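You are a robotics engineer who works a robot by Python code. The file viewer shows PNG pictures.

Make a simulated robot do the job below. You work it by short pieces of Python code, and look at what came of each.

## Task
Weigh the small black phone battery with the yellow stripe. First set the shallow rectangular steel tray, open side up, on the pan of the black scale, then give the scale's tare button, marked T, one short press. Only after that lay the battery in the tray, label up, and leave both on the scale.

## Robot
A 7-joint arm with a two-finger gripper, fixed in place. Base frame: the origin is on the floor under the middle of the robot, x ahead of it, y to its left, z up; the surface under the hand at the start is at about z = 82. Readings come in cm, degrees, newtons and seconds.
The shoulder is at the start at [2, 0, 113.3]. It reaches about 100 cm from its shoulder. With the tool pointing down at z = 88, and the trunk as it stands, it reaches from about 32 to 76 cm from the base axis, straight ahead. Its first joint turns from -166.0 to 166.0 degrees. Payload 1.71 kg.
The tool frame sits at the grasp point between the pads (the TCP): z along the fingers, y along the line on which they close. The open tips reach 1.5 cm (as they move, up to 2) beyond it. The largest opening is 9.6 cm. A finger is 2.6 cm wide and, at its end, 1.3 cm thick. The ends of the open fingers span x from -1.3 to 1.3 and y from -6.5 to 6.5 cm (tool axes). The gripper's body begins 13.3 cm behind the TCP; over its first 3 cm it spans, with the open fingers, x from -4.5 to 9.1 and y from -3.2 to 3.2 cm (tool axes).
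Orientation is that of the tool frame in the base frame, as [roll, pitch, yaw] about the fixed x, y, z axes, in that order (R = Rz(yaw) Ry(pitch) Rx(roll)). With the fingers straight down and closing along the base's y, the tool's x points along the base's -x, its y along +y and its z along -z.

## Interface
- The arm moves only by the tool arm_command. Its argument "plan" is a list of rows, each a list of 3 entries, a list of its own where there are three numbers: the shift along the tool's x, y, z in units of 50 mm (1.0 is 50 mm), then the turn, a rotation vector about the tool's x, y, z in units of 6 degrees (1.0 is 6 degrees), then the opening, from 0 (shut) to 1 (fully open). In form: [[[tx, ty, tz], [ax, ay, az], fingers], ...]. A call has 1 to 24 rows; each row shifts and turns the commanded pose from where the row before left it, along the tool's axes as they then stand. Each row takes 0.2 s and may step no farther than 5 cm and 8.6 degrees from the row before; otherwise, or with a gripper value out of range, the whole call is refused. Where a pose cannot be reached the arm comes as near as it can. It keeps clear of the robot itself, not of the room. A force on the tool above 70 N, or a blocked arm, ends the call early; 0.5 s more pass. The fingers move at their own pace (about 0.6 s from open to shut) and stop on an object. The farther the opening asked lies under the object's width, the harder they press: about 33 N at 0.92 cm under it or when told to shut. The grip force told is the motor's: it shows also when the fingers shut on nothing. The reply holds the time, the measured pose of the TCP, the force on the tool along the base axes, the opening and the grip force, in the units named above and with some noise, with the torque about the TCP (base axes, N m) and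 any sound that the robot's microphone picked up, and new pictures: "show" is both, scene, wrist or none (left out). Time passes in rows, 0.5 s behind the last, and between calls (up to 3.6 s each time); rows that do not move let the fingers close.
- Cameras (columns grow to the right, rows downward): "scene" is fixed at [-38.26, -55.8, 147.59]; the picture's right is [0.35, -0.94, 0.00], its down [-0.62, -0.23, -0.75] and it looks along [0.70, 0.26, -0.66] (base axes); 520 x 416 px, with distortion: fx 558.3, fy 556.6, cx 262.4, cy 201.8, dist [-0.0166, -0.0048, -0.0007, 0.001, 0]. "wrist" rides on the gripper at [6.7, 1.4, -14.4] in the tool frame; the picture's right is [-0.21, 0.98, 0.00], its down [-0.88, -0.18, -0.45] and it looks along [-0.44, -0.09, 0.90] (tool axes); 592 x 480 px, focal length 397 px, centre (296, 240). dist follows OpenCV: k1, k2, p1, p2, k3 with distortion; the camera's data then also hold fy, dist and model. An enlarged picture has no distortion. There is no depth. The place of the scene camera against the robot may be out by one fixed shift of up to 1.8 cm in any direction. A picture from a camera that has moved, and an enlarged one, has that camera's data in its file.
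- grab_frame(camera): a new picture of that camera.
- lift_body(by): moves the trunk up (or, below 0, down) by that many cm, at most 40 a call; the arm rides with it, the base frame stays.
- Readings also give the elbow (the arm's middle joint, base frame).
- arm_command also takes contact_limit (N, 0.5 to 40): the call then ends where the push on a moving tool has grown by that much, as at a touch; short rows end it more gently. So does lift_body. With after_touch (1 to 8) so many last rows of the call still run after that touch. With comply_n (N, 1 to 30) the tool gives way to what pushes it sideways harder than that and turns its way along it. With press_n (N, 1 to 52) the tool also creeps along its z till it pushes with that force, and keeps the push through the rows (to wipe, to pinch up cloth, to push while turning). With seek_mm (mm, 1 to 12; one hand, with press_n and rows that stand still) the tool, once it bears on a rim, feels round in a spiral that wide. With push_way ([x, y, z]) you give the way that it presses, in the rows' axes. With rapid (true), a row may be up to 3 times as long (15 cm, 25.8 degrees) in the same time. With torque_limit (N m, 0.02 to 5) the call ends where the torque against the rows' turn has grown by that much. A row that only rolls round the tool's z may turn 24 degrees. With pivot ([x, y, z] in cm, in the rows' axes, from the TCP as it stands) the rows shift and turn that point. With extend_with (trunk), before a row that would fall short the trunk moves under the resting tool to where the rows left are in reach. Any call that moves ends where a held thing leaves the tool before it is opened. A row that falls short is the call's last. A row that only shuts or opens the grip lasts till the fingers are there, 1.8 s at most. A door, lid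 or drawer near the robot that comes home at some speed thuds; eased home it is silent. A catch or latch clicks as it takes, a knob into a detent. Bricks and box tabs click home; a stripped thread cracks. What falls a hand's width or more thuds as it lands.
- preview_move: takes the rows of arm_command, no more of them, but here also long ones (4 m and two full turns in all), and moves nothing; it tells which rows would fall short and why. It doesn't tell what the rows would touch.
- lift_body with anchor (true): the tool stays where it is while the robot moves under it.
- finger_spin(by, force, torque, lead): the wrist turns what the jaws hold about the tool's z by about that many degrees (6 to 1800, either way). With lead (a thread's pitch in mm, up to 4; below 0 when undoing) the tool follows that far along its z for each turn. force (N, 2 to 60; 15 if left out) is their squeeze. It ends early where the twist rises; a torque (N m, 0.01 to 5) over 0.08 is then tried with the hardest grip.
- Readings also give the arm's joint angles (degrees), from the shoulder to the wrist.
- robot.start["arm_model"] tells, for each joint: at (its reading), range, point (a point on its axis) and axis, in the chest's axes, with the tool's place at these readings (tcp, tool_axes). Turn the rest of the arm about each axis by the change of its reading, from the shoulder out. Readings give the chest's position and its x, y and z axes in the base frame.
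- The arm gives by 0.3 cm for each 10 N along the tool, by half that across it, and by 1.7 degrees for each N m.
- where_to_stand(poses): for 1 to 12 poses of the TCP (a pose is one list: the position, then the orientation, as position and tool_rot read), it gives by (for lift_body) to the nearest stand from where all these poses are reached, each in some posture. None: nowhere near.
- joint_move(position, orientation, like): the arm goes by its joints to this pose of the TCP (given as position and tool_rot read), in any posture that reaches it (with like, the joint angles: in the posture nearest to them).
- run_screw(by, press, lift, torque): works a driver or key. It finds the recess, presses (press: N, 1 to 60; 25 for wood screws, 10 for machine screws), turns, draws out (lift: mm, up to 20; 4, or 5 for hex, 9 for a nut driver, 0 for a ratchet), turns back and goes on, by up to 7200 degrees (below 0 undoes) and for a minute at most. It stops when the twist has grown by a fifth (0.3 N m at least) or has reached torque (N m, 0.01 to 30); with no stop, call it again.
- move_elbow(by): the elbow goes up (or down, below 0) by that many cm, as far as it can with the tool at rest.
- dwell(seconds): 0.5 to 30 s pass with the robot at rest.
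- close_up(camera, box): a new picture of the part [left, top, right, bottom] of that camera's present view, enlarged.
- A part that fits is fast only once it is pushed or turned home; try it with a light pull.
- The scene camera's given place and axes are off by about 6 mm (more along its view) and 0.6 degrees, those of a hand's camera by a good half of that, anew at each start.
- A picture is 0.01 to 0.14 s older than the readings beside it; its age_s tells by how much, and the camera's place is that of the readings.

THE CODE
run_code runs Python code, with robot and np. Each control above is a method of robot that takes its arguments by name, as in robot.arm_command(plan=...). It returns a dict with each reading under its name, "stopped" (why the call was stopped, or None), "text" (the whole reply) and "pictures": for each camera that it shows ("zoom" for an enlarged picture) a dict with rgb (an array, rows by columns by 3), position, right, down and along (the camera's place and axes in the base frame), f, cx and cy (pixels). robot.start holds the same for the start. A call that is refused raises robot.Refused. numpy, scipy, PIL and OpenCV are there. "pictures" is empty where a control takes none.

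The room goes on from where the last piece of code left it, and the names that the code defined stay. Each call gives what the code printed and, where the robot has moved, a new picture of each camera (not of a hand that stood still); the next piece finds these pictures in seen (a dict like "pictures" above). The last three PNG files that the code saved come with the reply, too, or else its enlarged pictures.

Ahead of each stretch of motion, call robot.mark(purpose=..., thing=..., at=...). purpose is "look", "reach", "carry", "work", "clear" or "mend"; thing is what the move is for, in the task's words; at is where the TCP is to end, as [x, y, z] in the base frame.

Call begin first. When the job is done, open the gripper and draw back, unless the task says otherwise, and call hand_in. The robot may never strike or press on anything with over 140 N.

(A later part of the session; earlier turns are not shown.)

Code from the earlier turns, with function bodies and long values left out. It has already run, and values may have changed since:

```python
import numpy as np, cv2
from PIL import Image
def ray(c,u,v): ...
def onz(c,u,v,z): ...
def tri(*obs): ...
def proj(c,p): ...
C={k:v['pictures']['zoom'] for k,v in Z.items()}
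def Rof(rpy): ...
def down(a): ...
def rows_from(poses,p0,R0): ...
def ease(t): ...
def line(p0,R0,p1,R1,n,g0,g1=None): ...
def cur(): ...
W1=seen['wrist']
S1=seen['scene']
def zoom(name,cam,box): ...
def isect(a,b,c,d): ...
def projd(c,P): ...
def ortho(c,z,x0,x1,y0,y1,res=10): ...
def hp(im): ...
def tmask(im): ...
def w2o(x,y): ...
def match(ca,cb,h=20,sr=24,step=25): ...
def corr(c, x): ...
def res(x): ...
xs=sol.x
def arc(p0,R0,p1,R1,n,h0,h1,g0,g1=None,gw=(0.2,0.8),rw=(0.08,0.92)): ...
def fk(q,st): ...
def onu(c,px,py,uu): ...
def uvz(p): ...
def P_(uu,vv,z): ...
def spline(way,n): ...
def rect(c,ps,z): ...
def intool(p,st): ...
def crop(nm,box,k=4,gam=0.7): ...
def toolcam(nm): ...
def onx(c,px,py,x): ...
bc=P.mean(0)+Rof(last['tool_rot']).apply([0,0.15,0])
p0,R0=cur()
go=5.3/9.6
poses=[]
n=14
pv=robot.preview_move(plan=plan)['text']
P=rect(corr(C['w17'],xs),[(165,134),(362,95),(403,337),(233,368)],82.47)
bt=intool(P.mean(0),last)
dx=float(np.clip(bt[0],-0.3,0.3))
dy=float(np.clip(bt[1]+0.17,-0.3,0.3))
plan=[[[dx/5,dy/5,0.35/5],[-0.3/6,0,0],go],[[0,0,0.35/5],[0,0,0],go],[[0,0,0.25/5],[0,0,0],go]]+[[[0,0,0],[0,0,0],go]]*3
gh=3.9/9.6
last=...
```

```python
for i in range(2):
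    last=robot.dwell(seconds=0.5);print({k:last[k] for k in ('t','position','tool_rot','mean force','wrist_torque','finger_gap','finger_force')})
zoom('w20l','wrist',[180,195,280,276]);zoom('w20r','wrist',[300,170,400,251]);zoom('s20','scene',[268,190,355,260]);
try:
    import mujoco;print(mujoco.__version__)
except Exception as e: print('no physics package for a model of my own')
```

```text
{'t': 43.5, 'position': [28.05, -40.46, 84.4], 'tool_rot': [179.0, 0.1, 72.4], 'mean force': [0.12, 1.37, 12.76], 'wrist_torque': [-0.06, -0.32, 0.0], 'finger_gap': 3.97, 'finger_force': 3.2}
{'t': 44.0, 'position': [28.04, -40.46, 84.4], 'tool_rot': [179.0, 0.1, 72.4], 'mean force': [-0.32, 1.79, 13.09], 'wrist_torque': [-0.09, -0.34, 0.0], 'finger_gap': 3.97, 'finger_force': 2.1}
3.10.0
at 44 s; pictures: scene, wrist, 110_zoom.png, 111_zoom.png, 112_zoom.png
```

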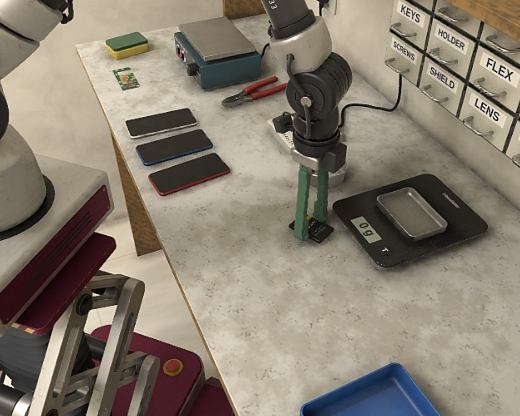

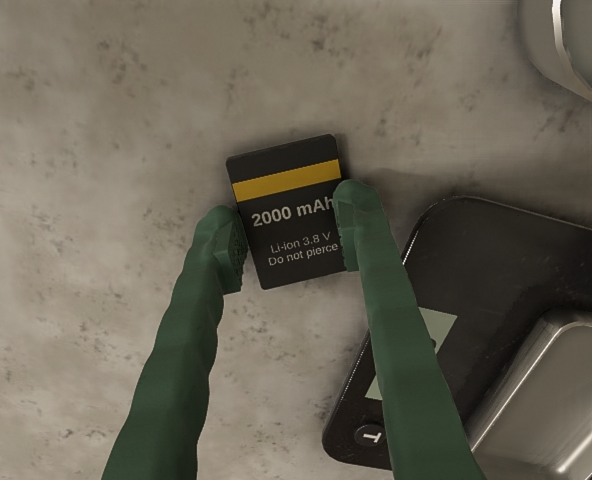

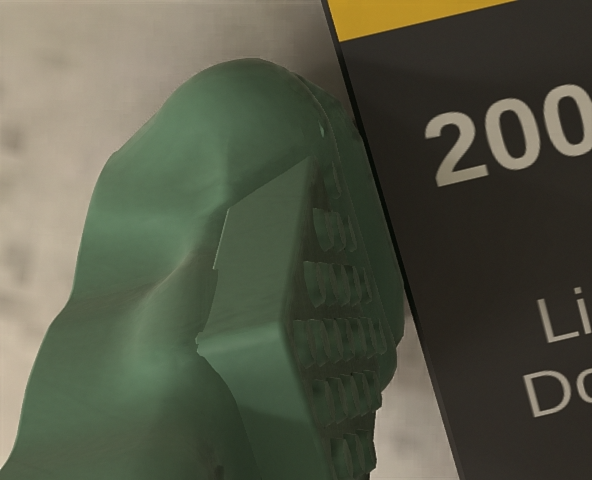

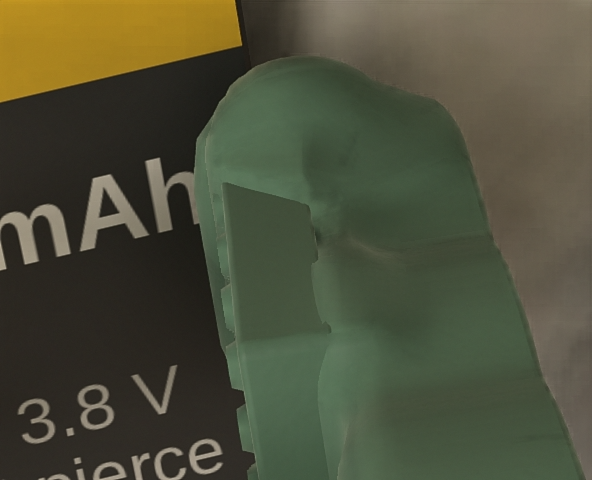

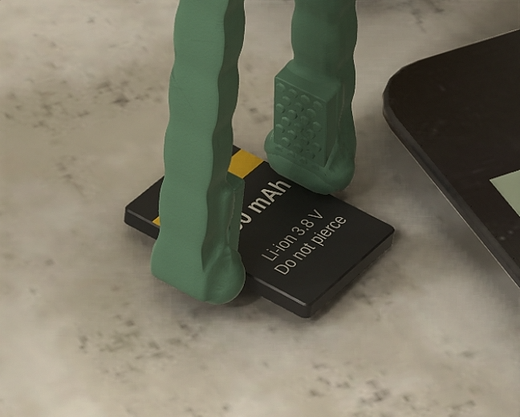

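```python
import itertools,time
def toy(cone='elliptic',impratio=10,noslip=0,mu=1.0,mut=0.6,solref='0.004 1',solimp='0.95 0.99 0.001',r=0.0065,t=0.005,W=0.0456,hov=-0.0004,dt=0.002,condim=4,arm=0.02,under=0.006,mesh=False,rate=0.16,lift=0.0,off=0.0005,trace=False,hm=3.0):
    L=0.13;py=0.018
    tip=lambda s:(f'<geom type="capsule" size="{r}" fromto="-0.0065 0 {-L} 0.0065 0 {-L}" friction="{mu} 0.005 0.0001" condim="{condim}" priority="1" mass="0.02"/>')
    verts=' '.join(f'{x} {y} {z}' for x in(-0.032,0.032) for y in(-W/2,W/2) for z in(-t/2,t/2))
    bg='type="mesh" mesh="b"' if mesh else f'type="box" size="0.032 {W/2} {t/2}"'
    ang=lambda g:np.arcsin((g/2+r-py)/L)
    zh=L*np.cos(ang(W))+r+hov
    xml=f'''<mujoco><option timestep="{dt}" cone="{cone}" impratio="{impratio}" noslip_iterations="{noslip}" integrator="implicitfast"/>
    <default><geom solref="{solref}" solimp="{solimp}" friction="{mut} 0.005 0.0001"/></default><asset><mesh name="b" vertex="{verts}"/></asset>
    <worldbody><geom type="box" size="0.3 0.3 0.02" pos="0 0 -0.02"/>
    <body pos="0 0 {zh}" gravcomp="1"><inertial pos="0 0 0.05" mass="{hm}" diaginertia="0.03 0.03 0.03"/>
    <joint type="slide" axis="0 0 1" stiffness="3300" damping="150"/><joint type="slide" axis="0 1 0" stiffness="6600" damping="200"/><joint type="hinge" axis="1 0 0" pos="0 0 -0.12" stiffness="34" damping="2"/>
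    <body pos="0 {py} 0" gravcomp="1"><joint name="a" axis="1 0 0" armature="{arm}" damping="0.5"/>{tip(1)}</body>
    <body pos="0 {-py} 0" gravcomp="1"><joint name="b" axis="-1 0 0" armature="{arm}" damping="0.5"/>{tip(-1)}</body></body>
    <body pos="0 {off} {t/2}"><freejoint/><geom {bg} mass="0.035"/></body></worldbody>
    <equality><joint joint1="a" joint2="b" solref="0.004 1" solimp="0.95 0.99 0.001"/></equality>
    <actuator><position joint="a" kp="{3000*4*L*L}"/></actuator></mujoco>'''
    m=mujoco.MjModel.from_xml_string(xml);d=mujoco.MjData(m);g0=W+0.007
    d.qpos[3]=d.qpos[4]=ang(g0);out=[]
    for i in range(int((2.5 if lift else 1.0)/dt)):
        T=i*dt;g=max(W-under,g0-max(0,T-0.3)*rate);d.ctrl[0]=ang(g)
        d.qfrc_applied[0]=3300*lift*np.clip((T-1.0)/0.6,0,1)
        mujoco.mj_step(m,d)
    tilt=np.degrees(2*d.qpos[9])
    return np.array([(d.qpos[0]+hov)*100,(2*(np.sin(d.qpos[3])*L+py-r)-W)*100,-d.actuator_force[0]/2/L,tilt,(d.qpos[7]-t/2)*100])
t0=time.time()
print('rise, gap-W, force, tilt, bat z')
for cone,imp,ns,mu,sr in itertools.product(['elliptic','pyramidal'],[1,10],[0,3],[0.5,1.0,2.0],['0.004 1','0.012 1']):
    print(cone,imp,ns,mu,sr,toy(cone,imp,ns,mu,solref=sr))
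print(time.time()-t0)
```

```text
rise, gap-W, force, tilt, bat z
elliptic 1 0 0.5 0.004 1 [ 0.22 -0.25 10.45  0.   -0.01]
elliptic 1 0 0.5 0.012 1 [ 0.22 -0.39  6.35  0.   -0.04]
elliptic 1 0 1.0 0.004 1 [ 0.23 -0.27  9.9  -0.   -0.01]
elliptic 1 0 1.0 0.012 1 [ 0.22 -0.4   6.17  0.   -0.04]
elliptic 1 0 2.0 0.004 1 [ 0.24 -0.29  9.35  0.   -0.01]
elliptic 1 0 2.0 0.012 1 [ 0.22 -0.39  6.25  0.   -0.04]
elliptic 1 3 0.5 0.004 1 [ 0.   -0.07 15.98 -0.21  0.02]
elliptic 1 3 0.5 0.012 1 [ 0.02 -0.17 12.85 -0.12 -0.  ]
elliptic 1 3 1.0 0.004 1 [ 0.03 -0.08 15.57 -0.29  0.01]
elliptic 1 3 1.0 0.012 1 [ 0.03 -0.18 12.49  0.22 -0.01]
elliptic 1 3 2.0 0.004 1 [ 0.04 -0.09 15.2   0.07  0.  ]
elliptic 1 3 2.0 0.012 1 [ 0.03 -0.18 12.74  0.01 -0.  ]
elliptic 10 0 0.5 0.004 1 [ 0.01 -0.08 15.63 -0.01 -0.  ]
elliptic 10 0 0.5 0.012 1 [ 0.03 -0.18 12.49  0.02 -0.02]
elliptic 10 0 1.0 0.004 1 [ 0.04 -0.09 15.25 -0.01 -0.  ]
elliptic 10 0 1.0 0.012 1 [ 0.05 -0.19 12.23  0.17 -0.02]
elliptic 10 0 2.0 0.004 1 [ 0.07 -0.11 14.69  0.03 -0.  ]
elliptic 10 0 2.0 0.012 1 [ 0.05 -0.19 12.19  0.21 -0.02]
elliptic 10 3 0.5 0.004 1 [ 0.   -0.07 16.04 -0.07  0.02]
elliptic 10 3 0.5 0.012 1 [ 0.01 -0.17 13.03  0.03 -0.01]
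elliptic 10 3 1.0 0.004 1 [ 0.01 -0.08 15.67 -0.04 -0.  ]
elliptic 10 3 1.0 0.012 1 [ 0.03 -0.18 12.7   0.39 -0.01]
elliptic 10 3 2.0 0.004 1 [ 0.05 -0.1  15.18  0.23  0.01]
elliptic 10 3 2.0 0.012 1 [ 0.02 -0.18 12.77  0.37 -0.01]
pyramidal 1 0 0.5 0.004 1 [ 0.29 -0.32  8.34  0.   -0.  ]
pyramidal 1 0 0.5 0.012 1 [ 0.3  -0.4   6.07  0.   -0.02]
pyramidal 1 0 1.0 0.004 1 [ 0.3  -0.36  7.09 -0.   -0.  ]
pyramidal 1 0 1.0 0.012 1 [ 0.27 -0.41  5.83  0.   -0.01]
pyramidal 1 0 2.0 0.004 1 [ 0.27 -0.39  6.17 -0.   -0.  ]
pyramidal 1 0 2.0 0.012 1 [ 0.19 -0.42  5.53  0.   -0.01]
pyramidal 1 3 0.5 0.004 1 [ 0.3  -0.36  7.17 -0.01 -0.  ]
pyramidal 1 3 0.5 0.012 1 [ 0.29 -0.37  6.99 -0.17 -0.01]
pyramidal 1 3 1.0 0.004 1 [ 0.03 -0.07 15.87 -0.46  0.02]
pyramidal 1 3 1.0 0.012 1 [ 0.09 -0.19 12.42  0.6   0.02]
pyramidal 1 3 2.0 0.004 1 [ 0.04 -0.16 13.29 -0.49  0.02]
pyramidal 1 3 2.0 0.012 1 [ 0.02 -0.3   8.95 -0.21  0.01]
pyramidal 10 0 0.5 0.004 1 [ 0.02 -0.05 16.61  0.   -0.  ]
pyramidal 10 0 0.5 0.012 1 [ 0.17 -0.17 13.06  0.   -0.  ]
pyramidal 10 0 1.0 0.004 1 [ 0.08 -0.08 15.51 -0.   -0.  ]
pyramidal 10 0 1.0 0.012 1 [ 0.18 -0.2  12.12  0.   -0.  ]
pyramidal 10 0 2.0 0.004 1 [ 0.17 -0.18 12.5   0.   -0.  ]
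pyramidal 10 0 2.0 0.012 1 [ 0.19 -0.29  9.36  0.   -0.  ]
pyramidal 10 3 0.5 0.004 1 [ 0.02 -0.05 16.63  0.   -0.  ]
pyramidal 10 3 0.5 0.012 1 [ 0.17 -0.16 13.11 -0.   -0.  ]
pyramidal 10 3 1.0 0.004 1 [ 0.02 -0.05 16.61 -0.    0.  ]
pyramidal 10 3 1.0 0.012 1 [ 0.03 -0.08 15.67  0.01  0.  ]
pyramidal 10 3 2.0 0.004 1 [ 0.04 -0.08 15.58  0.15  0.01]
pyramidal 10 3 2.0 0.012 1 [ 0.02 -0.15 13.43 -0.    0.  ]
0.5009608268737793
at 44 s; pictures: none, as the robot has not moved
```

```python
def toy2(p,W=0.0456,Lx=0.032,hov=-0.0008,under=0.0068,lift=0.0,off=0.0005,g0=0.007,rate=None,pitch=0.0,steps=None,T_end=1.2,edge=False):
    L=0.13;py=0.018;r=p['r'];t=p['t'];dt=p['dt'];rate=rate or 0.16
    th=np.linspace(0,2*np.pi,p['nf'],endpoint=False)+p['ph']
    tv=[(x,0.0065*np.cos(a),-L+r*np.sin(a)) for a in th for x in(-0.008,0.008)]+[(0.013,0,-L),(-0.013,0,-L)]+[(x,y,-L+0.035) for x in(-0.01,0.01) for y in(-0.006,0.006)]
    tvs=' '.join(f'{a} {b} {c}' for a,b,c in tv)
    gt='type="mesh" mesh="t"' if p['tmesh'] else f'type="capsule" size="{r}" fromto="-0.0065 0 {-L} 0.0065 0 {-L}"'
    ry=0.0065 if p['tmesh'] else r
    tip=f'<geom {gt} friction="{p["mu"]} {p["tor"]} {p["rol"]}" condim="{p["condim"]}" priority="1" mass="0.02" solref="{p["srf"]} 1" solimp="{p["si"]}"/>'
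    verts=' '.join(f'{x} {y} {z}' for x in(-Lx,Lx) for y in(-W/2,W/2) for z in(-t/2,t/2))
    bg='type="mesh" mesh="b"' if p['mesh'] else f'type="box" size="{Lx} {W/2} {t/2}"'
    ang=lambda g:np.arcsin((g/2+ry-py)/L)
    zh=L*np.cos(ang(W))+r+hov
    tb='size="0.3 0.3 0.02" pos="0 0 -0.02"'
    xml=f'''<mujoco><option timestep="{dt}" cone="{p['cone']}" impratio="{p['imp']}" noslip_iterations="{p['ns']}" integrator="implicitfast"><flag multiccd="{p['mc']}"/></option>
    <default><geom solref="{p['sr']} 1" solimp="{p['sit']}" friction="{p['mut']} 0.005 0.0001"/></default><asset><mesh name="b" vertex="{verts}"/><mesh name="t" vertex="{tvs}"/></asset>
    <worldbody><geom type="box" {tb}/>
    <body pos="0 0 {zh}" gravcomp="1"><inertial pos="0 0 0.05" mass="{p['hm']}" diaginertia="0.03 0.03 0.03"/>
    <joint type="slide" axis="0 0 1" stiffness="3300" damping="{p['hd']}"/><joint type="slide" axis="0 1 0" stiffness="6600" damping="200"/><joint type="hinge" axis="1 0 0" pos="0 0 -0.12" stiffness="34" damping="2"/>
    <body pos="0 {py} 0" gravcomp="1"><joint name="a" axis="1 0 0" armature="{p['arm']}" damping="{p['fd']}"/>{tip}</body>
    <body pos="0 {-py} 0" quat="0 0 0 1" gravcomp="1"><joint name="b" axis="1 0 0" armature="{p['arm']}" damping="{p['fd']}"/>{tip}</body></body>
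    <body pos="0.001 {off} {t/2}" euler="0 0 0.4"><freejoint/><geom {bg} mass="0.035"/></body></worldbody>
    <equality><joint joint1="a" joint2="b" solref="{2*dt} 1" solimp="0.95 0.99 0.001"/></equality>
    <actuator><position joint="a" kp="{2700*4*L*L}"/></actuator></mujoco>'''
    m=mujoco.MjModel.from_xml_string(xml);d=mujoco.MjData(m);g0=W+g0
    d.qpos[3]=d.qpos[4]=ang(g0);d.qpos[0]=max(0,-hov-0.0003)
    for i in range(int((T_end+(3 if lift else 0))/dt)):
        T=i*dt;g=max(W-under,g0-max(0,T-0.3)*rate);d.ctrl[0]=ang(g)
        if lift: d.qfrc_applied[0]=3300*lift*min(max((T-T_end)/0.6,0),1)
        mujoco.mj_step(m,d)
    return np.array([(d.qpos[0]+hov)*100,(2*(np.sin(d.qpos[3])*L+py-ry)-W)*100,-d.actuator_force[0]/2/L,np.degrees(2*d.qpos[9]),(d.qpos[7]-t/2)*100])
rng=np.random.default_rng(0)
def samp():
    c=lambda l:l[rng.integers(len(l))];dt=c([0.002,0.002,0.004]);sis=['0.9 0.95 0.001','0.95 0.99 0.001','0.99 0.999 0.001']
    return dict(r=c([0.0055,0.0065,0.0075,0.009]),t=c([0.0045,0.005]),dt=dt,nf=c([6,8,12,24]),ph=rng.uniform(0,1),tmesh=c([0,1]),mesh=c([0,1]),mu=c([0.3,0.5,0.7,1.0,1.5,2.0]),tor=c([0.005,0.02]),rol=c([0.0001,0.002,0.01]),condim=c([3,4,6]),srf=max(2*dt,c([0.004,0.01,0.02])),sr=max(2*dt,c([0.004,0.01,0.02])),si=c(sis),sit=c(sis),cone=c(['elliptic','elliptic','pyramidal']),imp=c([1,10,10,50]),ns=c([0,2,5]),mc=c(['enable','disable']),mut=c([0.4,0.6,1.0]),hm=c([1,3,6]),hd=c([40,150]),arm=c([0.005,0.03,0.1]),fd=c([0.1,1,3]))
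R_=[];t0=time.time()
while time.time()-t0<45:
    p=samp();o=toy2(p);e=((o[0]-0.44)/0.08)**2+((o[1]+0.58)/0.06)**2+((abs(o[3])-4.5)/1.5)**2
    R_.append((e,p,o))
R_.sort(key=lambda a:a[0]);print(len(R_))
for e,p,o in R_[:25]:
    print(round(e,1),o,toy2(p,W=0.0638,Lx=0.0228,hov=-0.0024,under=0.0035,g0=0.0005,off=0.0),{k:(round(v,4) if isinstance(v,float) else v) for k,v in p.items()})
```

```text
001', 'cone': 'pyramidal', 'imp': 50, 'ns': 0, 'mc': 'enable', 'mut': 0.6, 'hm': 6, 'hd': 40, 'arm': 0.03, 'fd': 1}
8.4 [ 0.36 -0.66  0.55 -0.92 -0.05] [ 0.01 -0.16  5.14  0.   -0.03] {'r': 0.0075, 't': 0.005, 'dt': 0.004, 'nf': 6, 'ph': 0.3096, 'tmesh': 1, 'mesh': 0, 'mu': 1.0, 'tor': 0.02, 'rol': 0.0001, 'condim': 4, 'srf': 0.01, 'sr': 0.02, 'si': '0.99 0.999 0.001', 'sit': '0.95 0.99 0.001', 'cone': 'elliptic', 'imp': 1, 'ns': 0, 'mc': 'disable', 'mut': 1.0, 'hm': 6, 'hd': 150, 'arm': 0.03, 'fd': 0.1}
8.4 [ 0.4  -0.62  1.67  0.31 -0.01] [ 0.   -0.12  6.79 -0.   -0.  ] {'r': 0.0075, 't': 0.005, 'dt': 0.002, 'nf': 24, 'ph': 0.736, 'tmesh': 1, 'mesh': 0, 'mu': 0.3, 'tor': 0.02, 'rol': 0.0001, 'condim': 4, 'srf': 0.004, 'sr': 0.01, 'si': '0.99 0.999 0.001', 'sit': '0.99 0.999 0.001', 'cone': 'pyramidal', 'imp': 10, 'ns': 2, 'mc': 'enable', 'mut': 0.6, 'hm': 1, 'hd': 150, 'arm': 0.005, 'fd': 0.1}
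9.0 [ 0.43 -0.61  1.85 -0.08  0.  ] [-0.01  0.    9.56  0.01  0.  ] {'r': 0.0055, 't': 0.005, 'dt': 0.002, 'nf': 8, 'ph': 0.777, 'tmesh': 1, 'mesh': 1, 'mu': 0.3, 'tor': 0.02, 'rol': 0.01, 'condim': 4, 'srf': 0.004, 'sr': 0.004, 'si': '0.99 0.999 0.001', 'sit': '0.99 0.999 0.001', 'cone': 'pyramidal', 'imp': 1, 'ns': 5, 'mc': 'enable', 'mut': 0.6, 'hm': 1, 'hd': 40, 'arm': 0.03, 'fd': 1}
9.0 [ 0.42 -0.57  2.91 -0.01 -0.  ] [ 0.   -0.03  8.72 -0.   -0.  ] {'r': 0.0065, 't': 0.005, 'dt': 0.002, 'nf': 12, 'ph': 0.3791, 'tmesh': 0, 'mesh': 0, 'mu': 0.3, 'tor': 0.005, 'rol': 0.002, 'condim': 6, 'srf': 0.004, 'sr': 0.02, 'si': '0.99 0.999 0.001', 'sit': '0.95 0.99 0.001', 'cone': 'pyramidal', 'imp': 10, 'ns': 2, 'mc': 'enable', 'mut': 0.4, 'hm': 1, 'hd': 40, 'arm': 0.005, 'fd': 1}
9.1 [ 0.41 -0.58  2.61 -0.01 -0.  ] [ 0.   -0.04  8.56 -0.02 -0.  ] {'r': 0.0065, 't': 0.005, 'dt': 0.004, 'nf': 8, 'ph': 0.8716, 'tmesh': 0, 'mesh': 0, 'mu': 0.5, 'tor': 0.005, 'rol': 0.002, 'condim': 6, 'srf': 0.008, 'sr': 0.01, 'si': '0.95 0.99 0.001', 'sit': '0.95 0.99 0.001', 'cone': 'pyramidal', 'imp': 50, 'ns': 5, 'mc': 'enable', 'mut': 1.0, 'hm': 6, 'hd': 150, 'arm': 0.03, 'fd': 0.1}
9.2 [ 0.39 -0.54  3.97 -0.2  -0.01] [ 0.   -0.03  8.82 -0.07 -0.  ] {'r': 0.0055, 't': 0.005, 'dt': 0.002, 'nf': 24, 'ph': 0.7804, 'tmesh': 1, 'mesh': 0, 'mu': 0.3, 'tor': 0.02, 'rol': 0.0001, 'condim': 6, 'srf': 0.02, 'sr': 0.02, 'si': '0.95 0.99 0.001', 'sit': '0.9 0.95 0.001', 'cone': 'pyramidal', 'imp': 10, 'ns': 2, 'mc': 'disable', 'mut': 0.4, 'hm': 3, 'hd': 40, 'arm': 0.005, 'fd': 3}
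9.2 [ 0.42 -0.61  1.97 -0.01 -0.02] [ 0.01 -0.28  1.79  0.02 -0.21] {'r': 0.0075, 't': 0.005, 'dt': 0.002, 'nf': 8, 'ph': 0.8155, 'tmesh': 1, 'mesh': 1, 'mu': 0.5, 'tor': 0.005, 'rol': 0.0001, 'condim': 4, 'srf': 0.004, 'sr': 0.02, 'si': '0.99 0.999 0.001', 'sit': '0.95 0.99 0.001', 'cone': 'pyramidal', 'imp': 1, 'ns': 5, 'mc': 'enable', 'mut': 0.4, 'hm': 3, 'hd': 40, 'arm': 0.005, 'fd': 0.1}
9.2 [ 0.43 -0.63  1.4   0.11 -0.  ] [ 0.   -0.02  8.9  -0.05 -0.  ] {'r': 0.0055, 't': 0.0045, 'dt': 0.004, 'nf': 8, 'ph': 0.9627, 'tmesh': 0, 'mesh': 0, 'mu': 0.5, 'tor': 0.005, 'rol': 0.002, 'condim': 6, 'srf': 0.01, 'sr': 0.02, 'si': '0.9 0.95 0.001', 'sit': '0.99 0.999 0.001', 'cone': 'pyramidal', 'imp': 10, 'ns': 2, 'mc': 'enable', 'mut': 0.4, 'hm': 1, 'hd': 150, 'arm': 0.005, 'fd': 1}
9.3 [ 0.41 -0.62  1.48 -0.07 -0.01] [ 0.   -0.05  8.2   0.05  0.  ] {'r': 0.0065, 't': 0.005, 'dt': 0.004, 'nf': 24, 'ph': 0.5643, 'tmesh': 0, 'mesh': 1, 'mu': 0.5, 'tor': 0.005, 'rol': 0.0001, 'condim': 6, 'srf': 0.02, 'sr': 0.008, 'si': '0.9 0.95 0.001', 'sit': '0.9 0.95 0.001', 'cone': 'pyramidal', 'imp': 10, 'ns': 5, 'mc': 'enable', 'mut': 1.0, 'hm': 6, 'hd': 40, 'arm': 0.005, 'fd': 3}
9.3 [ 0.4  -0.55  3.59 -0.06  0.  ] [ 0.   -0.05  8.51 -0.01  0.01] {'r': 0.0065, 't': 0.005, 'dt': 0.002, 'nf': 6, 'ph': 0.9587, 'tmesh': 0, 'mesh': 1, 'mu': 0.3, 'tor': 0.02, 'rol': 0.002, 'condim': 6, 'srf': 0.004, 'sr': 0.01, 'si': '0.99 0.999 0.001', 'sit': '0.9 0.95 0.001', 'cone': 'pyramidal', 'imp': 10, 'ns': 2, 'mc': 'enable', 'mut': 0.4, 'hm': 3, 'hd': 40, 'arm': 0.005, 'fd': 3}
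9.4 [ 0.4  -0.55  3.45  0.02  0.  ] [ 0.   -0.01  9.15 -0.07  0.01] {'r': 0.0055, 't': 0.0045, 'dt': 0.002, 'nf': 12, 'ph': 0.0194, 'tmesh': 0, 'mesh': 1, 'mu': 0.3, 'tor': 0.005, 'rol': 0.01, 'condim': 3, 'srf': 0.02, 'sr': 0.004, 'si': '0.99 0.999 0.001', 'sit': '0.95 0.99 0.001', 'cone': 'pyramidal', 'imp': 50, 'ns': 0, 'mc': 'enable', 'mut': 1.0, 'hm': 3, 'hd': 40, 'arm': 0.03, 'fd': 3}
9.5 [ 0.44 -0.66  0.45 -0.37 -0.03] [ 0.01 -0.06  7.99 -0.01 -0.02] {'r': 0.0055, 't': 0.005, 'dt': 0.004, 'nf': 12, 'ph': 0.8588, 'tmesh': 1, 'mesh': 0, 'mu': 0.3, 'tor': 0.005, 'rol': 0.01, 'condim': 3, 'srf': 0.008, 'sr': 0.02, 'si': '0.99 0.999 0.001', 'sit': '0.99 0.999 0.001', 'cone': 'elliptic', 'imp': 10, 'ns': 0, 'mc': 'enable', 'mut': 1.0, 'hm': 3, 'hd': 40, 'arm': 0.1, 'fd': 0.1}
9.5 [ 0.24 -0.47  5.69  3.81  0.15] [ 0.01 -0.23  3.32 -0.02  0.02] {'r': 0.0075, 't': 0.0045, 'dt': 0.002, 'nf': 8, 'ph': 0.3959, 'tmesh': 0, 'mesh': 0, 'mu': 0.7, 'tor': 0.005, 'rol': 0.01, 'condim': 4, 'srf': 0.02, 'sr': 0.004, 'si': '0.95 0.99 0.001', 'sit': '0.99 0.999 0.001', 'cone': 'elliptic', 'imp': 10, 'ns': 5, 'mc': 'disable', 'mut': 0.4, 'hm': 1, 'hd': 150, 'arm': 0.1, 'fd': 1}
9.6 [ 0.38 -0.61  1.99 -0.07 -0.01] [ 0.01 -0.13  5.96 -0.03  0.01] {'r': 0.0065, 't': 0.0045, 'dt': 0.002, 'nf': 8, 'ph': 0.433, 'tmesh': 0, 'mesh': 0, 'mu': 0.5, 'tor': 0.02, 'rol': 0.0001, 'condim': 6, 'srf': 0.01, 'sr': 0.01, 'si': '0.95 0.99 0.001', 'sit': '0.99 0.999 0.001', 'cone': 'pyramidal', 'imp': 50, 'ns': 2, 'mc': 'enable', 'mut': 0.6, 'hm': 1, 'hd': 40, 'arm': 0.005, 'fd': 1}
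9.6 [ 0.41 -0.53  3.94  0.04  0.  ] [ 0.02 -0.22  3.5   0.   -0.21] {'r': 0.0065, 't': 0.005, 'dt': 0.002, 'nf': 24, 'ph': 0.0464, 'tmesh': 1, 'mesh': 1, 'mu': 0.3, 'tor': 0.005, 'rol': 0.0001, 'condim': 6, 'srf': 0.004, 'sr': 0.004, 'si': '0.9 0.95 0.001', 'sit': '0.9 0.95 0.001', 'cone': 'pyramidal', 'imp': 10, 'ns': 2, 'mc': 'enable', 'mut': 0.4, 'hm': 6, 'hd': 40, 'arm': 0.005, 'fd': 3}
9.9 [ 0.28 -0.68 -0.04  1.91  0.03] [-0.03 -0.2   4.01  0.   -0.  ] {'r': 0.0075, 't': 0.0045, 'dt': 0.004, 'nf': 8, 'ph': 0.2983, 'tmesh': 1, 'mesh': 0, 'mu': 0.3, 'tor': 0.02, 'rol': 0.01, 'condim': 6, 'srf': 0.008, 'sr': 0.02, 'si': '0.9 0.95 0.001', 'sit': '0.99 0.999 0.001', 'cone': 'elliptic', 'imp': 50, 'ns': 0, 'mc': 'enable', 'mut': 1.0, 'hm': 1, 'hd': 150, 'arm': 0.1, 'fd': 1}
10.0 [ 0.36 -0.58  2.7  -0.   -0.  ] [ 0.01 -0.09  7.   -0.   -0.  ] {'r': 0.0075, 't': 0.005, 'dt': 0.004, 'nf': 6, 'ph': 0.5955, 'tmesh': 0, 'mesh': 0, 'mu': 0.5, 'tor': 0.005, 'rol': 0.01, 'condim': 4, 'srf': 0.02, 'sr': 0.01, 'si': '0.95 0.99 0.001', 'sit': '0.95 0.99 0.001', 'cone': 'pyramidal', 'imp': 50, 'ns': 5, 'mc': 'enable', 'mut': 0.4, 'hm': 3, 'hd': 40, 'arm': 0.005, 'fd': 0.1}
10.2 [ 0.35 -0.56  3.41 -0.06 -0.  ] [ 0.05 -0.13  5.87 -0.01 -0.  ] {'r': 0.0075, 't': 0.005, 'dt': 0.002, 'nf': 12, 'ph': 0.698, 'tmesh': 1, 'mesh': 0, 'mu': 0.3, 'tor': 0.005, 'rol': 0.0001, 'condim': 6, 'srf': 0.004, 'sr': 0.02, 'si': '0.95 0.99 0.001', 'sit': '0.95 0.99 0.001', 'cone': 'pyramidal', 'imp': 50, 'ns': 2, 'mc': 'disable', 'mut': 1.0, 'hm': 3, 'hd': 150, 'arm': 0.005, 'fd': 0.1}
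10.2 [ 0.35 -0.57  2.91 -0.05 -0.  ] [ 0.   -0.09  7.14  0.03  0.  ] {'r': 0.0065, 't': 0.0045, 'dt': 0.002, 'nf': 24, 'ph': 0.7341, 'tmesh': 1, 'mesh': 1, 'mu': 0.7, 'tor': 0.02, 'rol': 0.0001, 'condim': 4, 'srf': 0.02, 'sr': 0.01, 'si': '0.95 0.99 0.001', 'sit': '0.95 0.99 0.001', 'cone': 'pyramidal', 'imp': 10, 'ns': 5, 'mc': 'enable', 'mut': 0.4, 'hm': 3, 'hd': 150, 'arm': 0.005, 'fd': 0.1}
10.2 [ 0.35 -0.6   2.12  0.06 -0.01] [ 0.   -0.03  8.63 -0.01 -0.  ] {'r': 0.0055, 't': 0.0045, 'dt': 0.004, 'nf': 8, 'ph': 0.1909, 'tmesh': 0, 'mesh': 0, 'mu': 0.5, 'tor': 0.02, 'rol': 0.0001, 'condim': 6, 'srf': 0.02, 'sr': 0.01, 'si': '0.9 0.95 0.001', 'sit': '0.95 0.99 0.001', 'cone': 'pyramidal', 'imp': 10, 'ns': 2, 'mc': 'enable', 'mut': 0.6, 'hm': 1, 'hd': 150, 'arm': 0.005, 'fd': 3}
at 44 s; pictures: none, as the robot has not moved
```

```python
def toy3(p,W=0.0456,Lx=0.032,hov=-0.0008,under=0.0068,lift=0.0,off=0.0005,g0=0.007,T_end=1.2):
    L=0.13;py=0.018;r=p['r'];t=p['t'];dt=p['dt'];rate=0.16;ry=0.0065
    at=f'friction="{p["mu"]} {p["tor"]} {p["rol"]}" condim="{p["condim"]}" priority="1" mass="0.02" solref="{p["srf"]} 1" solimp="{p["si"]}"'
    k=p['kind']
    g={'cap':f'type="capsule" size="{ry}" fromto="-0.0065 0 {-L} 0.0065 0 {-L}"','cyl':f'type="cylinder" size="{ry}" fromto="-0.013 0 {-L} 0.013 0 {-L}"','ell':f'type="ellipsoid" size="0.013 {ry} {r}" pos="0 0 {-L}"'}[k]
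    if k!='ell': r=ry
    tip=f'<geom {g} {at}/>'
    if p['pad']>0: tip+=f'<geom type="box" size="0.01 0.002 0.018" pos="0 {-ry+0.002-p["pp"]} {-L-r+p["pad"]+0.018}" {at}/>'
    verts=' '.join(f'{x} {y} {z}' for x in(-Lx,Lx) for y in(-W/2,W/2) for z in(-t/2,t/2))
    bg='type="mesh" mesh="b"' if p['mesh'] else f'type="box" size="{Lx} {W/2} {t/2}"'
    ang=lambda g:np.arcsin((g/2+ry-py)/L)
    zh=L*np.cos(ang(W))+r+hov
    xml=f'''<mujoco><option timestep="{dt}" cone="{p['cone']}" impratio="{p['imp']}" noslip_iterations="{p['ns']}" integrator="implicitfast"><flag multiccd="{p['mc']}" nativeccd="{p['nc']}"/></option>
    <default><geom solref="{p['sr']} 1" solimp="{p['sit']}" friction="{p['mut']} 0.005 0.0001"/></default><asset><mesh name="b" vertex="{verts}"/></asset>
    <worldbody><geom type="box" size="0.8 0.3 0.02" pos="0.2 0.1 -0.02"/>
    <body pos="0 0 {zh}" gravcomp="1"><inertial pos="0 0 0.05" mass="{p['hm']}" diaginertia="0.03 0.03 0.03"/>
    <joint type="slide" axis="0 0 1" stiffness="3300" damping="{p['hd']}"/><joint type="slide" axis="0 1 0" stiffness="6600" damping="200"/><joint type="hinge" axis="1 0 0" pos="0 0 -0.12" stiffness="34" damping="2"/>
    <body pos="0 {py} 0" gravcomp="1"><joint name="a" axis="1 0 0" armature="{p['arm']}" damping="{p['fd']}"/>{tip}</body>
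    <body pos="0 {-py} 0" quat="0 0 0 1" gravcomp="1"><joint name="b" axis="1 0 0" armature="{p['arm']}" damping="{p['fd']}"/>{tip}</body></body>
    <body pos="0.001 {off} {t/2}" euler="0 0 0.4"><freejoint/><geom {bg} mass="0.035"/></body></worldbody>
    <equality><joint joint1="a" joint2="b" solref="{2*dt} 1" solimp="0.95 0.99 0.001"/></equality>
    <actuator><position joint="a" kp="{3100*4*L*L}"/></actuator></mujoco>'''
    m=mujoco.MjModel.from_xml_string(xml);d=mujoco.MjData(m);g0=W+g0
    d.qpos[3]=d.qpos[4]=ang(g0);d.qpos[0]=max(0,-hov-0.0003)
    for i in range(int((T_end+(3 if lift else 0))/dt)):
        T=i*dt;g=max(W-under,g0-max(0,T-0.3)*rate);d.ctrl[0]=ang(g)
        if lift: d.qfrc_applied[0]=3300*lift*min(max((T-T_end)/0.6,0),1)
        mujoco.mj_step(m,d)
    return np.array([(d.qpos[0]+hov)*100,(2*(np.sin(d.qpos[3])*L+py-ry)-W)*100,-d.actuator_force[0]/2/L,np.degrees(2*d.qpos[9]),(d.qpos[7]-t/2)*100])
R3=[];t0=time.time();ch=lambda l:l[rng.integers(len(l))]
while time.time()-t0<45:
    p=samp();p.update(kind=ch(['cap','cyl','ell']),pad=ch([0,0.002,0.003,0.004,0.0045]),pp=ch([0,0.0003]),nc=ch(['enable','disable']))
    o=toy3(p,W=0.0638,Lx=0.0228,hov=-0.0024,under=0.0035,g0=0.001,off=0.0)
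    R3.append((-o[0],p,o))
R3.sort(key=lambda a:a[0]);print(len(R3))
for e,p,o in R3[:8]:
    print(o,toy3(p),{k:v for k,v in p.items() if k not in('nf','ph','tmesh')})
cs=corr(S1,xs);cw=corr(W1,xs)
print('edge',[uvz(onz(cw,*q,82)) for q in ((413,0),(500,148),(590,305))],'base',uvz([0,0,0]))
```

```text
2805
[ 0.25 -0.33  0.82 -1.87 -0.5 ] [ 0.26 -0.63  1.72  0.02 -0.14] {'r': 0.0065, 't': 0.0045, 'dt': 0.004, 'mesh': 1, 'mu': 0.3, 'tor': 0.02, 'rol': 0.01, 'condim': 3, 'srf': 0.02, 'sr': 0.008, 'si': '0.9 0.95 0.001', 'sit': '0.95 0.99 0.001', 'cone': 'pyramidal', 'imp': 10, 'ns': 5, 'mc': 'enable', 'mut': 0.4, 'hm': 3, 'hd': 150, 'arm': 0.005, 'fd': 3, 'kind': 'cap', 'pad': 0.003, 'pp': 0.0003, 'nc': 'enable'}
[ 0.21 -0.28  2.25  0.01 -0.01] [ 0.06 -0.09 18.03 -0.01 -0.  ] {'r': 0.0075, 't': 0.005, 'dt': 0.004, 'mesh': 0, 'mu': 0.7, 'tor': 0.02, 'rol': 0.002, 'condim': 3, 'srf': 0.008, 'sr': 0.02, 'si': '0.99 0.999 0.001', 'sit': '0.95 0.99 0.001', 'cone': 'pyramidal', 'imp': 10, 'ns': 2, 'mc': 'enable', 'mut': 0.6, 'hm': 3, 'hd': 40, 'arm': 0.005, 'fd': 3, 'kind': 'ell', 'pad': 0.004, 'pp': 0, 'nc': 'enable'}
[ 0.18 -0.33  1.12  2.74 -0.15] [  0.03  -0.68  -0.12  26.72 -63.39] {'r': 0.0055, 't': 0.005, 'dt': 0.004, 'mesh': 1, 'mu': 0.7, 'tor': 0.02, 'rol': 0.01, 'condim': 6, 'srf': 0.02, 'sr': 0.01, 'si': '0.99 0.999 0.001', 'sit': '0.9 0.95 0.001', 'cone': 'pyramidal', 'imp': 10, 'ns': 2, 'mc': 'disable', 'mut': 0.4, 'hm': 6, 'hd': 40, 'arm': 0.005, 'fd': 1, 'kind': 'cyl', 'pad': 0.003, 'pp': 0.0003, 'nc': 'disable'}
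[ 0.06 -0.21  4.55  0.1  -0.11] [  0.03  -0.69  -0.33 -34.86  -4.34] {'r': 0.0065, 't': 0.0045, 'dt': 0.004, 'mesh': 1, 'mu': 2.0, 'tor': 0.02, 'rol': 0.002, 'condim': 6, 'srf': 0.008, 'sr': 0.008, 'si': '0.99 0.999 0.001', 'sit': '0.99 0.999 0.001', 'cone': 'pyramidal', 'imp': 50, 'ns': 5, 'mc': 'disable', 'mut': 1.0, 'hm': 3, 'hd': 40, 'arm': 0.005, 'fd': 1, 'kind': 'cap', 'pad': 0, 'pp': 0.0003, 'nc': 'disable'}
[ 0.05 -0.33  0.61 -0.   -0.01] [ 0.11 -0.5   5.54  0.01 -0.  ] {'r': 0.009, 't': 0.0045, 'dt': 0.002, 'mesh': 0, 'mu': 0.3, 'tor': 0.005, 'rol': 0.01, 'condim': 6, 'srf': 0.02, 'sr': 0.01, 'si': '0.95 0.99 0.001', 'sit': '0.99 0.999 0.001', 'cone': 'elliptic', 'imp': 10, 'ns': 0, 'mc': 'disable', 'mut': 0.4, 'hm': 6, 'hd': 40, 'arm': 0.005, 'fd': 1, 'kind': 'ell', 'pad': 0.0045, 'pp': 0, 'nc': 'disable'}
[ 0.05 -0.14  6.01 -0.42 -0.06] [ 0.45 -0.58  3.29 -0.03 -0.01] {'r': 0.0075, 't': 0.005, 'dt': 0.004, 'mesh': 0, 'mu': 0.5, 'tor': 0.005, 'rol': 0.01, 'condim': 3, 'srf': 0.01, 'sr': 0.02, 'si': '0.95 0.99 0.001', 'sit': '0.99 0.999 0.001', 'cone': 'pyramidal', 'imp': 10, 'ns': 5, 'mc': 'disable', 'mut': 0.6, 'hm': 6, 'hd': 40, 'arm': 0.005, 'fd': 3, 'kind': 'cyl', 'pad': 0, 'pp': 0, 'nc': 'enable'}
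[ 0.05 -0.09  8.07  0.03 -0.03] [ 0.33 -0.38  9.36  0.09 -0.03] {'r': 0.0075, 't': 0.005, 'dt': 0.004, 'mesh': 0, 'mu': 0.3, 'tor': 0.02, 'rol': 0.01, 'condim': 6, 'srf': 0.008, 'sr': 0.02, 'si': '0.99 0.999 0.001', 'sit': '0.99 0.999 0.001', 'cone': 'elliptic', 'imp': 10, 'ns': 2, 'mc': 'enable', 'mut': 0.4, 'hm': 3, 'hd': 150, 'arm': 0.03, 'fd': 1, 'kind': 'cyl', 'pad': 0, 'pp': 0, 'nc': 'enable'}
[ 0.05 -0.28  2.25  0.   -0.03] [ 0.06 -0.56  3.73  0.   -0.02] {'r': 0.009, 't': 0.005, 'dt': 0.002, 'mesh': 0, 'mu': 1.0, 'tor': 0.005, 'rol': 0.01, 'condim': 4, 'srf': 0.02, 'sr': 0.01, 'si': '0.9 0.95 0.001', 'sit': '0.95 0.99 0.001', 'cone': 'elliptic', 'imp': 10, 'ns': 0, 'mc': 'disable', 'mut': 1.0, 'hm': 3, 'hd': 40, 'arm': 0.005, 'fd': 0.1, 'kind': 'cyl', 'pad': 0.0045, 'pp': 0.0003, 'nc': 'disable'}
edge [array([-39.79, -10.67,  82.  ]), array([-39.87,  -0.16,  82.  ]), array([-39.85,  15.53,  82.  ])] base [-64.81  13.72   0.  ]
at 44 s; pictures: none, as the robot has not moved
```

```python
def toy4(p,W=0.0456,Lx=0.032,hov=-0.0008,under=0.006,lift=0.0,off=0.0005,g0=0.007,T_end=1.0,rate=0.16):
    L=0.13;py=0.018;r=p['r'];t=p['t'];dt=p['dt'];ry=0.0065
    at=f'friction="{p["mu"]} {p["tor"]} {p["rol"]}" condim="{p["condim"]}" priority="1" mass="0.02" solref="{p["srf"]} 1" solimp="{p["si"]}"'
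    k=p['kind']
    th=np.linspace(0,2*np.pi,p['nf'],endpoint=False)+p['ph']
    tv=[(x,0.0065*np.cos(a),-L+r*np.sin(a)) for a in th for x in(-0.008,0.008)]+[(0.013,0,-L),(-0.013,0,-L)]
    tvs=' '.join(f'{a} {b} {c}' for a,b,c in tv)
    g={'mesh':'type="mesh" mesh="t"','cap':f'type="capsule" size="{ry}" fromto="-0.0065 0 {-L} 0.0065 0 {-L}"','cyl':f'type="cylinder" size="{ry}" fromto="-0.013 0 {-L} 0.013 0 {-L}"','ell':f'type="ellipsoid" size="0.013 {ry} {r}" pos="0 0 {-L}"'}[k]
    if k in('cap','cyl'): r=ry
    tip=f'<geom {g} {at}/>'
    if p['pad']>0: tip+=f'<geom type="box" size="0.01 0.002 0.018" pos="0 {-ry+0.002-p["pp"]} {-L-r+p["pad"]+0.018}" {at}/>'
    verts=' '.join(f'{x} {y} {z}' for x in(-Lx,Lx) for y in(-W/2,W/2) for z in(-t/2,t/2))
    bg='type="mesh" mesh="b"' if p['mesh'] else f'type="box" size="{Lx} {W/2} {t/2}"'
    ang=lambda g:np.arcsin((g/2+ry-py)/L)
    zh=L*np.cos(ang(W))+r+hov
    xml=f'''<mujoco><option timestep="{dt}" cone="{p['cone']}" impratio="{p['imp']}" noslip_iterations="{p['ns']}" integrator="implicitfast"><flag multiccd="{p['mc']}" nativeccd="{p['nc']}"/></option>
    <default><geom solref="{p['sr']} 1" solimp="{p['sit']}" friction="{p['mut']} 0.005 0.0001"/></default><asset><mesh name="b" vertex="{verts}"/><mesh name="t" vertex="{tvs}"/></asset>
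    <worldbody><geom type="box" size="0.8 0.3 0.02" pos="0.2 0.1 -0.02"/>
    <body pos="0 0 {zh}" gravcomp="1"><inertial pos="0 0 0.05" mass="{p['hm']}" diaginertia="0.03 0.03 0.03"/>
    <joint type="slide" axis="0 0 1" stiffness="3300" damping="{p['hd']}"/><joint type="slide" axis="0 1 0" stiffness="6600" damping="200"/><joint type="hinge" axis="1 0 0" pos="0 0 -0.12" stiffness="34" damping="2"/>
    <body pos="0 {py} 0" gravcomp="1"><joint name="a" axis="1 0 0" armature="{p['arm']}" damping="{p['fd']}"/>{tip}</body>
    <body pos="0 {-py} 0" quat="0 0 0 1" gravcomp="1"><joint name="b" axis="1 0 0" armature="{p['arm']}" damping="{p['fd']}"/>{tip}</body></body>
    <body pos="0.001 {off} {t/2}" euler="0 0 0.4"><freejoint/><geom {bg} mass="0.035"/></body></worldbody>
    <equality><joint joint1="a" joint2="b" solref="{2*dt} 1" solimp="0.95 0.99 0.001"/></equality>
    <actuator><position joint="a" kp="{20000*4*L*L}" kv="{100*4*L*L}" forcerange="{-p['F']*2*L} {p['F']*2*L}"/></actuator></mujoco>'''
    m=mujoco.MjModel.from_xml_string(xml);d=mujoco.MjData(m);g0=W+g0
    d.qpos[3]=d.qpos[4]=ang(g0);d.qpos[0]=max(0,-hov-0.0003)
    for i in range(int((T_end+(3 if lift else 0))/dt)):
        T=i*dt;g=max(W-under,g0-max(0,T-0.3)*rate);d.ctrl[0]=ang(g)
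        if lift: d.qfrc_applied[0]=3300*lift*min(max((T-T_end)/0.6,0),1)
        mujoco.mj_step(m,d)
    return np.array([(d.qpos[0]+hov)*100,(2*(np.sin(d.qpos[3])*L+py-ry)-W)*100,-d.actuator_force[0]/2/L,np.degrees(2*d.qpos[9]),(d.qpos[7]-t/2)*100])
R4=[];t0=time.time()
while time.time()-t0<50:
    p=samp();p.update(kind=ch(['cap','cap','cyl','ell','mesh']),pad=ch([0,0,0.003,0.004,0.0065]),pp=ch([0,0.0003]),nc=ch(['enable','enable','disable']),F=ch([33,60]),cone='elliptic')
    o=toy4(p);e=((o[0]-0.44)/0.08)**2+((o[1]+0.58)/0.06)**2+((abs(o[3])-4.5)/1.0)**2+((o[4]-0.18)/0.08)**2
    R4.append((e,p,o))
R4.sort(key=lambda a:a[0]);print(len(R4))
for e,p,o in R4[:10]:
    print(round(e,1),o,toy4(p,W=0.0638,Lx=0.0228,hov=-0.0024,under=0.003,g0=0.001,off=0.0),[v for k,v in p.items() if k not in('ph','tmesh')])
print([k for k in p if k not in('ph','tmesh')])
```

```text
3783
0.4 [ 0.41 -0.58  4.6  -4.14  0.16] [ 0.13 -0.19 21.48 -0.77  0.04] [0.0055, 0.0045, 0.002, 24, 0, 0.5, 0.005, 0.0001, 3, 0.004, 0.004, '0.95 0.99 0.001', '0.99 0.999 0.001', 'elliptic', 1, 2, 'enable', 0.6, 6, 40, 0.03, 3, 'cap', 0, 0.0003, 'enable', 33]
0.6 [ 0.38 -0.58  4.47 -4.56  0.17] [ 0.15 -0.27  6.65  0.   -0.01] [0.0075, 0.0045, 0.004, 24, 0, 0.5, 0.02, 0.002, 4, 0.02, 0.008, '0.99 0.999 0.001', '0.99 0.999 0.001', 'elliptic', 10, 0, 'enable', 0.4, 1, 150, 0.005, 3, 'cap', 0.004, 0.0003, 'disable', 33]
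0.7 [ 0.38 -0.58  4.52  4.71  0.17] [ 0.01 -0.16 28.93 -0.   -0.01] [0.0065, 0.0045, 0.002, 8, 0, 0.3, 0.02, 0.01, 4, 0.02, 0.01, '0.99 0.999 0.001', '0.99 0.999 0.001', 'elliptic', 50, 0, 'enable', 0.6, 6, 150, 0.1, 0.1, 'cyl', 0.004, 0, 'enable', 33]
0.9 [ 0.4  -0.59  1.27 -5.17  0.15] [ 0.01 -0.14 31.98 -0.04  0.  ] [0.0055, 0.005, 0.002, 6, 0, 0.3, 0.02, 0.01, 4, 0.004, 0.02, '0.9 0.95 0.001', '0.99 0.999 0.001', 'elliptic', 50, 2, 'enable', 0.4, 3, 40, 0.1, 3, 'cap', 0, 0.0003, 'disable', 60]
1.4 [ 0.37 -0.55 10.71 -4.91  0.15] [ 0.01 -0.16 27.99 -0.06 -0.02] [0.0055, 0.005, 0.004, 6, 0, 0.3, 0.02, 0.002, 3, 0.01, 0.008, '0.95 0.99 0.001', '0.95 0.99 0.001', 'elliptic', 10, 2, 'enable', 0.4, 6, 150, 0.005, 3, 'cap', 0.004, 0, 'enable', 60]
1.4 [ 0.39 -0.6   0.65  5.44  0.2 ] [ 0.01 -0.18 23.48 -0.05 -0.  ] [0.0065, 0.0045, 0.002, 6, 0, 0.5, 0.02, 0.002, 3, 0.02, 0.004, '0.99 0.999 0.001', '0.95 0.99 0.001', 'elliptic', 10, 5, 'disable', 0.6, 1, 40, 0.1, 3, 'cap', 0, 0.0003, 'disable', 60]
1.7 [ 0.36 -0.53 13.49  4.62  0.16] [ 0.01 -0.18 25.13 -0.   -0.  ] [0.0075, 0.005, 0.004, 12, 0, 0.5, 0.005, 0.01, 4, 0.02, 0.01, '0.95 0.99 0.001', '0.99 0.999 0.001', 'elliptic', 10, 0, 'disable', 0.6, 1, 150, 0.03, 0.1, 'cap', 0.004, 0.0003, 'disable', 60]
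1.9 [ 0.34 -0.58  3.94  4.88  0.15] [ 0.01 -0.16 28.45 -0.   -0.02] [0.009, 0.0045, 0.004, 12, 0, 0.3, 0.005, 0.0001, 6, 0.02, 0.02, '0.99 0.999 0.001', '0.99 0.999 0.001', 'elliptic', 10, 0, 'enable', 1.0, 1, 40, 0.1, 1, 'cap', 0.004, 0, 'enable', 33]
1.9 [ 0.35 -0.59  2.07  5.1   0.15] [ 0.01 -0.11 39.02 -0.13  0.02] [0.0065, 0.0045, 0.004, 8, 0, 0.5, 0.005, 0.002, 4, 0.02, 0.01, '0.99 0.999 0.001', '0.95 0.99 0.001', 'elliptic', 10, 5, 'enable', 0.4, 6, 150, 0.1, 3, 'cap', 0.004, 0.0003, 'enable', 60]
2.2 [ 0.34 -0.57  6.43 -3.88  0.13] [ 0.02 -0.3   0.09  0.42 -0.3 ] [0.0065, 0.0045, 0.004, 8, 1, 0.5, 0.005, 0.01, 4, 0.02, 0.01, '0.99 0.999 0.001', '0.99 0.999 0.001', 'elliptic', 10, 5, 'enable', 1.0, 6, 150, 0.005, 0.1, 'ell', 0, 0, 'enable', 60]
['r', 't', 'dt', 'nf', 'mesh', 'mu', 'tor', 'rol', 'condim', 'srf', 'sr', 'si', 'sit', 'cone', 'imp', 'ns', 'mc', 'mut', 'hm', 'hd', 'arm', 'fd', 'kind', 'pad', 'pp', 'nc', 'F']
at 44 s; pictures: none, as the robot has not moved
```

```python
good=[p for e,p,o in R4 if e<6][:30];print(len(good))
for p in good:
    a=toy4(p,hov=-0.009,under=0.002,lift=0.02,g0=0.002)
    b=toy4(p,hov=0.0003,under=0.002,lift=0.02,g0=0.002)
    q=dict(p);q['t']=0.009
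    c=toy4(q,hov=0.0003,under=0.005,lift=0.02)
    print([bool(x[4]>0.8) for x in (a,b,c)],p['kind'],p['mu'],p['imp'],p['ns'])
print(robot.where_to_stand(poses=[[*P_(-41.2,vv,83.5),180,0,yaw] for vv in (-12,) for yaw in (134.5,-45.5)])['text'])
for vv in (5,0,-5,-10,30,35):
    print(vv,P_(-41.2,vv,83.5),[robot.where_to_stand(poses=[[*map(float,P_(-41.2,vv,83.5)),180,0,yaw]])['text'] for yaw in (134.5,-45.5)])
print(uvz(last['position']))
```

```text
29
[False, False, True] cap 0.5 1 2
[False, False, True] cap 0.5 10 0
[False, False, True] cyl 0.3 50 0
[True, False, True] cap 0.3 50 2
[False, False, True] cap 0.3 10 2
[True, False, True] cap 0.5 10 5
[True, True, True] cap 0.5 10 0
[True, False, True] cap 0.3 10 0
[False, False, True] cap 0.5 10 5
[False, False, True] ell 0.5 10 5
[True, False, True] ell 0.3 10 2
[True, False, True] cyl 0.3 10 5
[False, False, True] cap 0.3 50 0
[True, True, True] cap 0.5 50 2
[False, False, True] cap 0.3 1 5
[False, False, True] cap 0.5 1 2
[True, True, True] mesh 0.3 1 2
[False, False, False] mesh 0.5 1 0
[True, False, True] cap 0.5 10 5
[False, False, False] cyl 0.7 1 0
[True, False, True] ell 1.0 10 0
[False, False, True] mesh 0.3 10 5
[False, False, True] cyl 0.5 10 2
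[True, True, True] cap 2.0 10 5
[False, False, True] ell 0.5 1 2
[True, False, True] cap 0.5 10 5
[False, False, True] cap 0.3 1 2
[True, True, True] cap 1.5 1 2
[True, True, True] ell 0.3 10 5
by: 0.0
5 [ 10.33 -22.95  83.5 ] ['by: -20.0', 'by: -20.0']
0 [  6.76 -26.45  83.5 ] ['by: 10.0', 'by: 10.0']
-5 [  3.2  -29.96  83.5 ] ['by: 0.0', 'by: 0.0']
-10 [ -0.37 -33.46  83.5 ] ['by: 0.0', 'by: 0.0']
30 [28.16 -5.42 83.5 ] ['by: 10.0', 'by: 10.0']
35 [31.73 -1.92 83.5 ] ['by: 0.0', 'by: 0.0']
[-16.29   5.36  84.4 ]
at 44 s; pictures: scene, wrist
```

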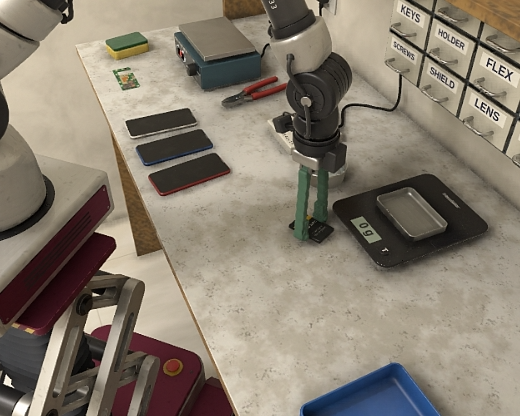

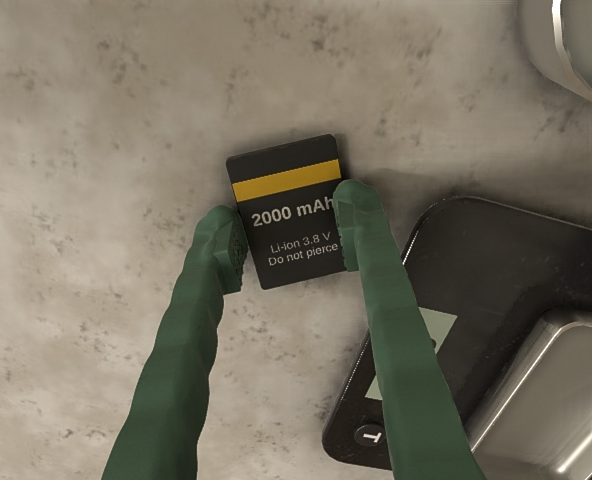

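```python
zoom('s20f','scene',[300,185,345,230]);
Image.fromarray(np.hstack([crop('s17',(260,30,400,180),5),crop('s17',(120,160,260,310),5)])).save('a.png')
Image.fromarray(np.hstack([crop('s18',(250,55,390,205),5),crop('s18',(115,185,255,335),5)])).save('b.png')
Image.fromarray(np.hstack([crop('s5_T',(170,100,370,290),4),crop('s4_tray',(120,110,290,300),4)])).save('c.png')
```

```text
at 44 s; pictures: a.png, b.png, c.png
```

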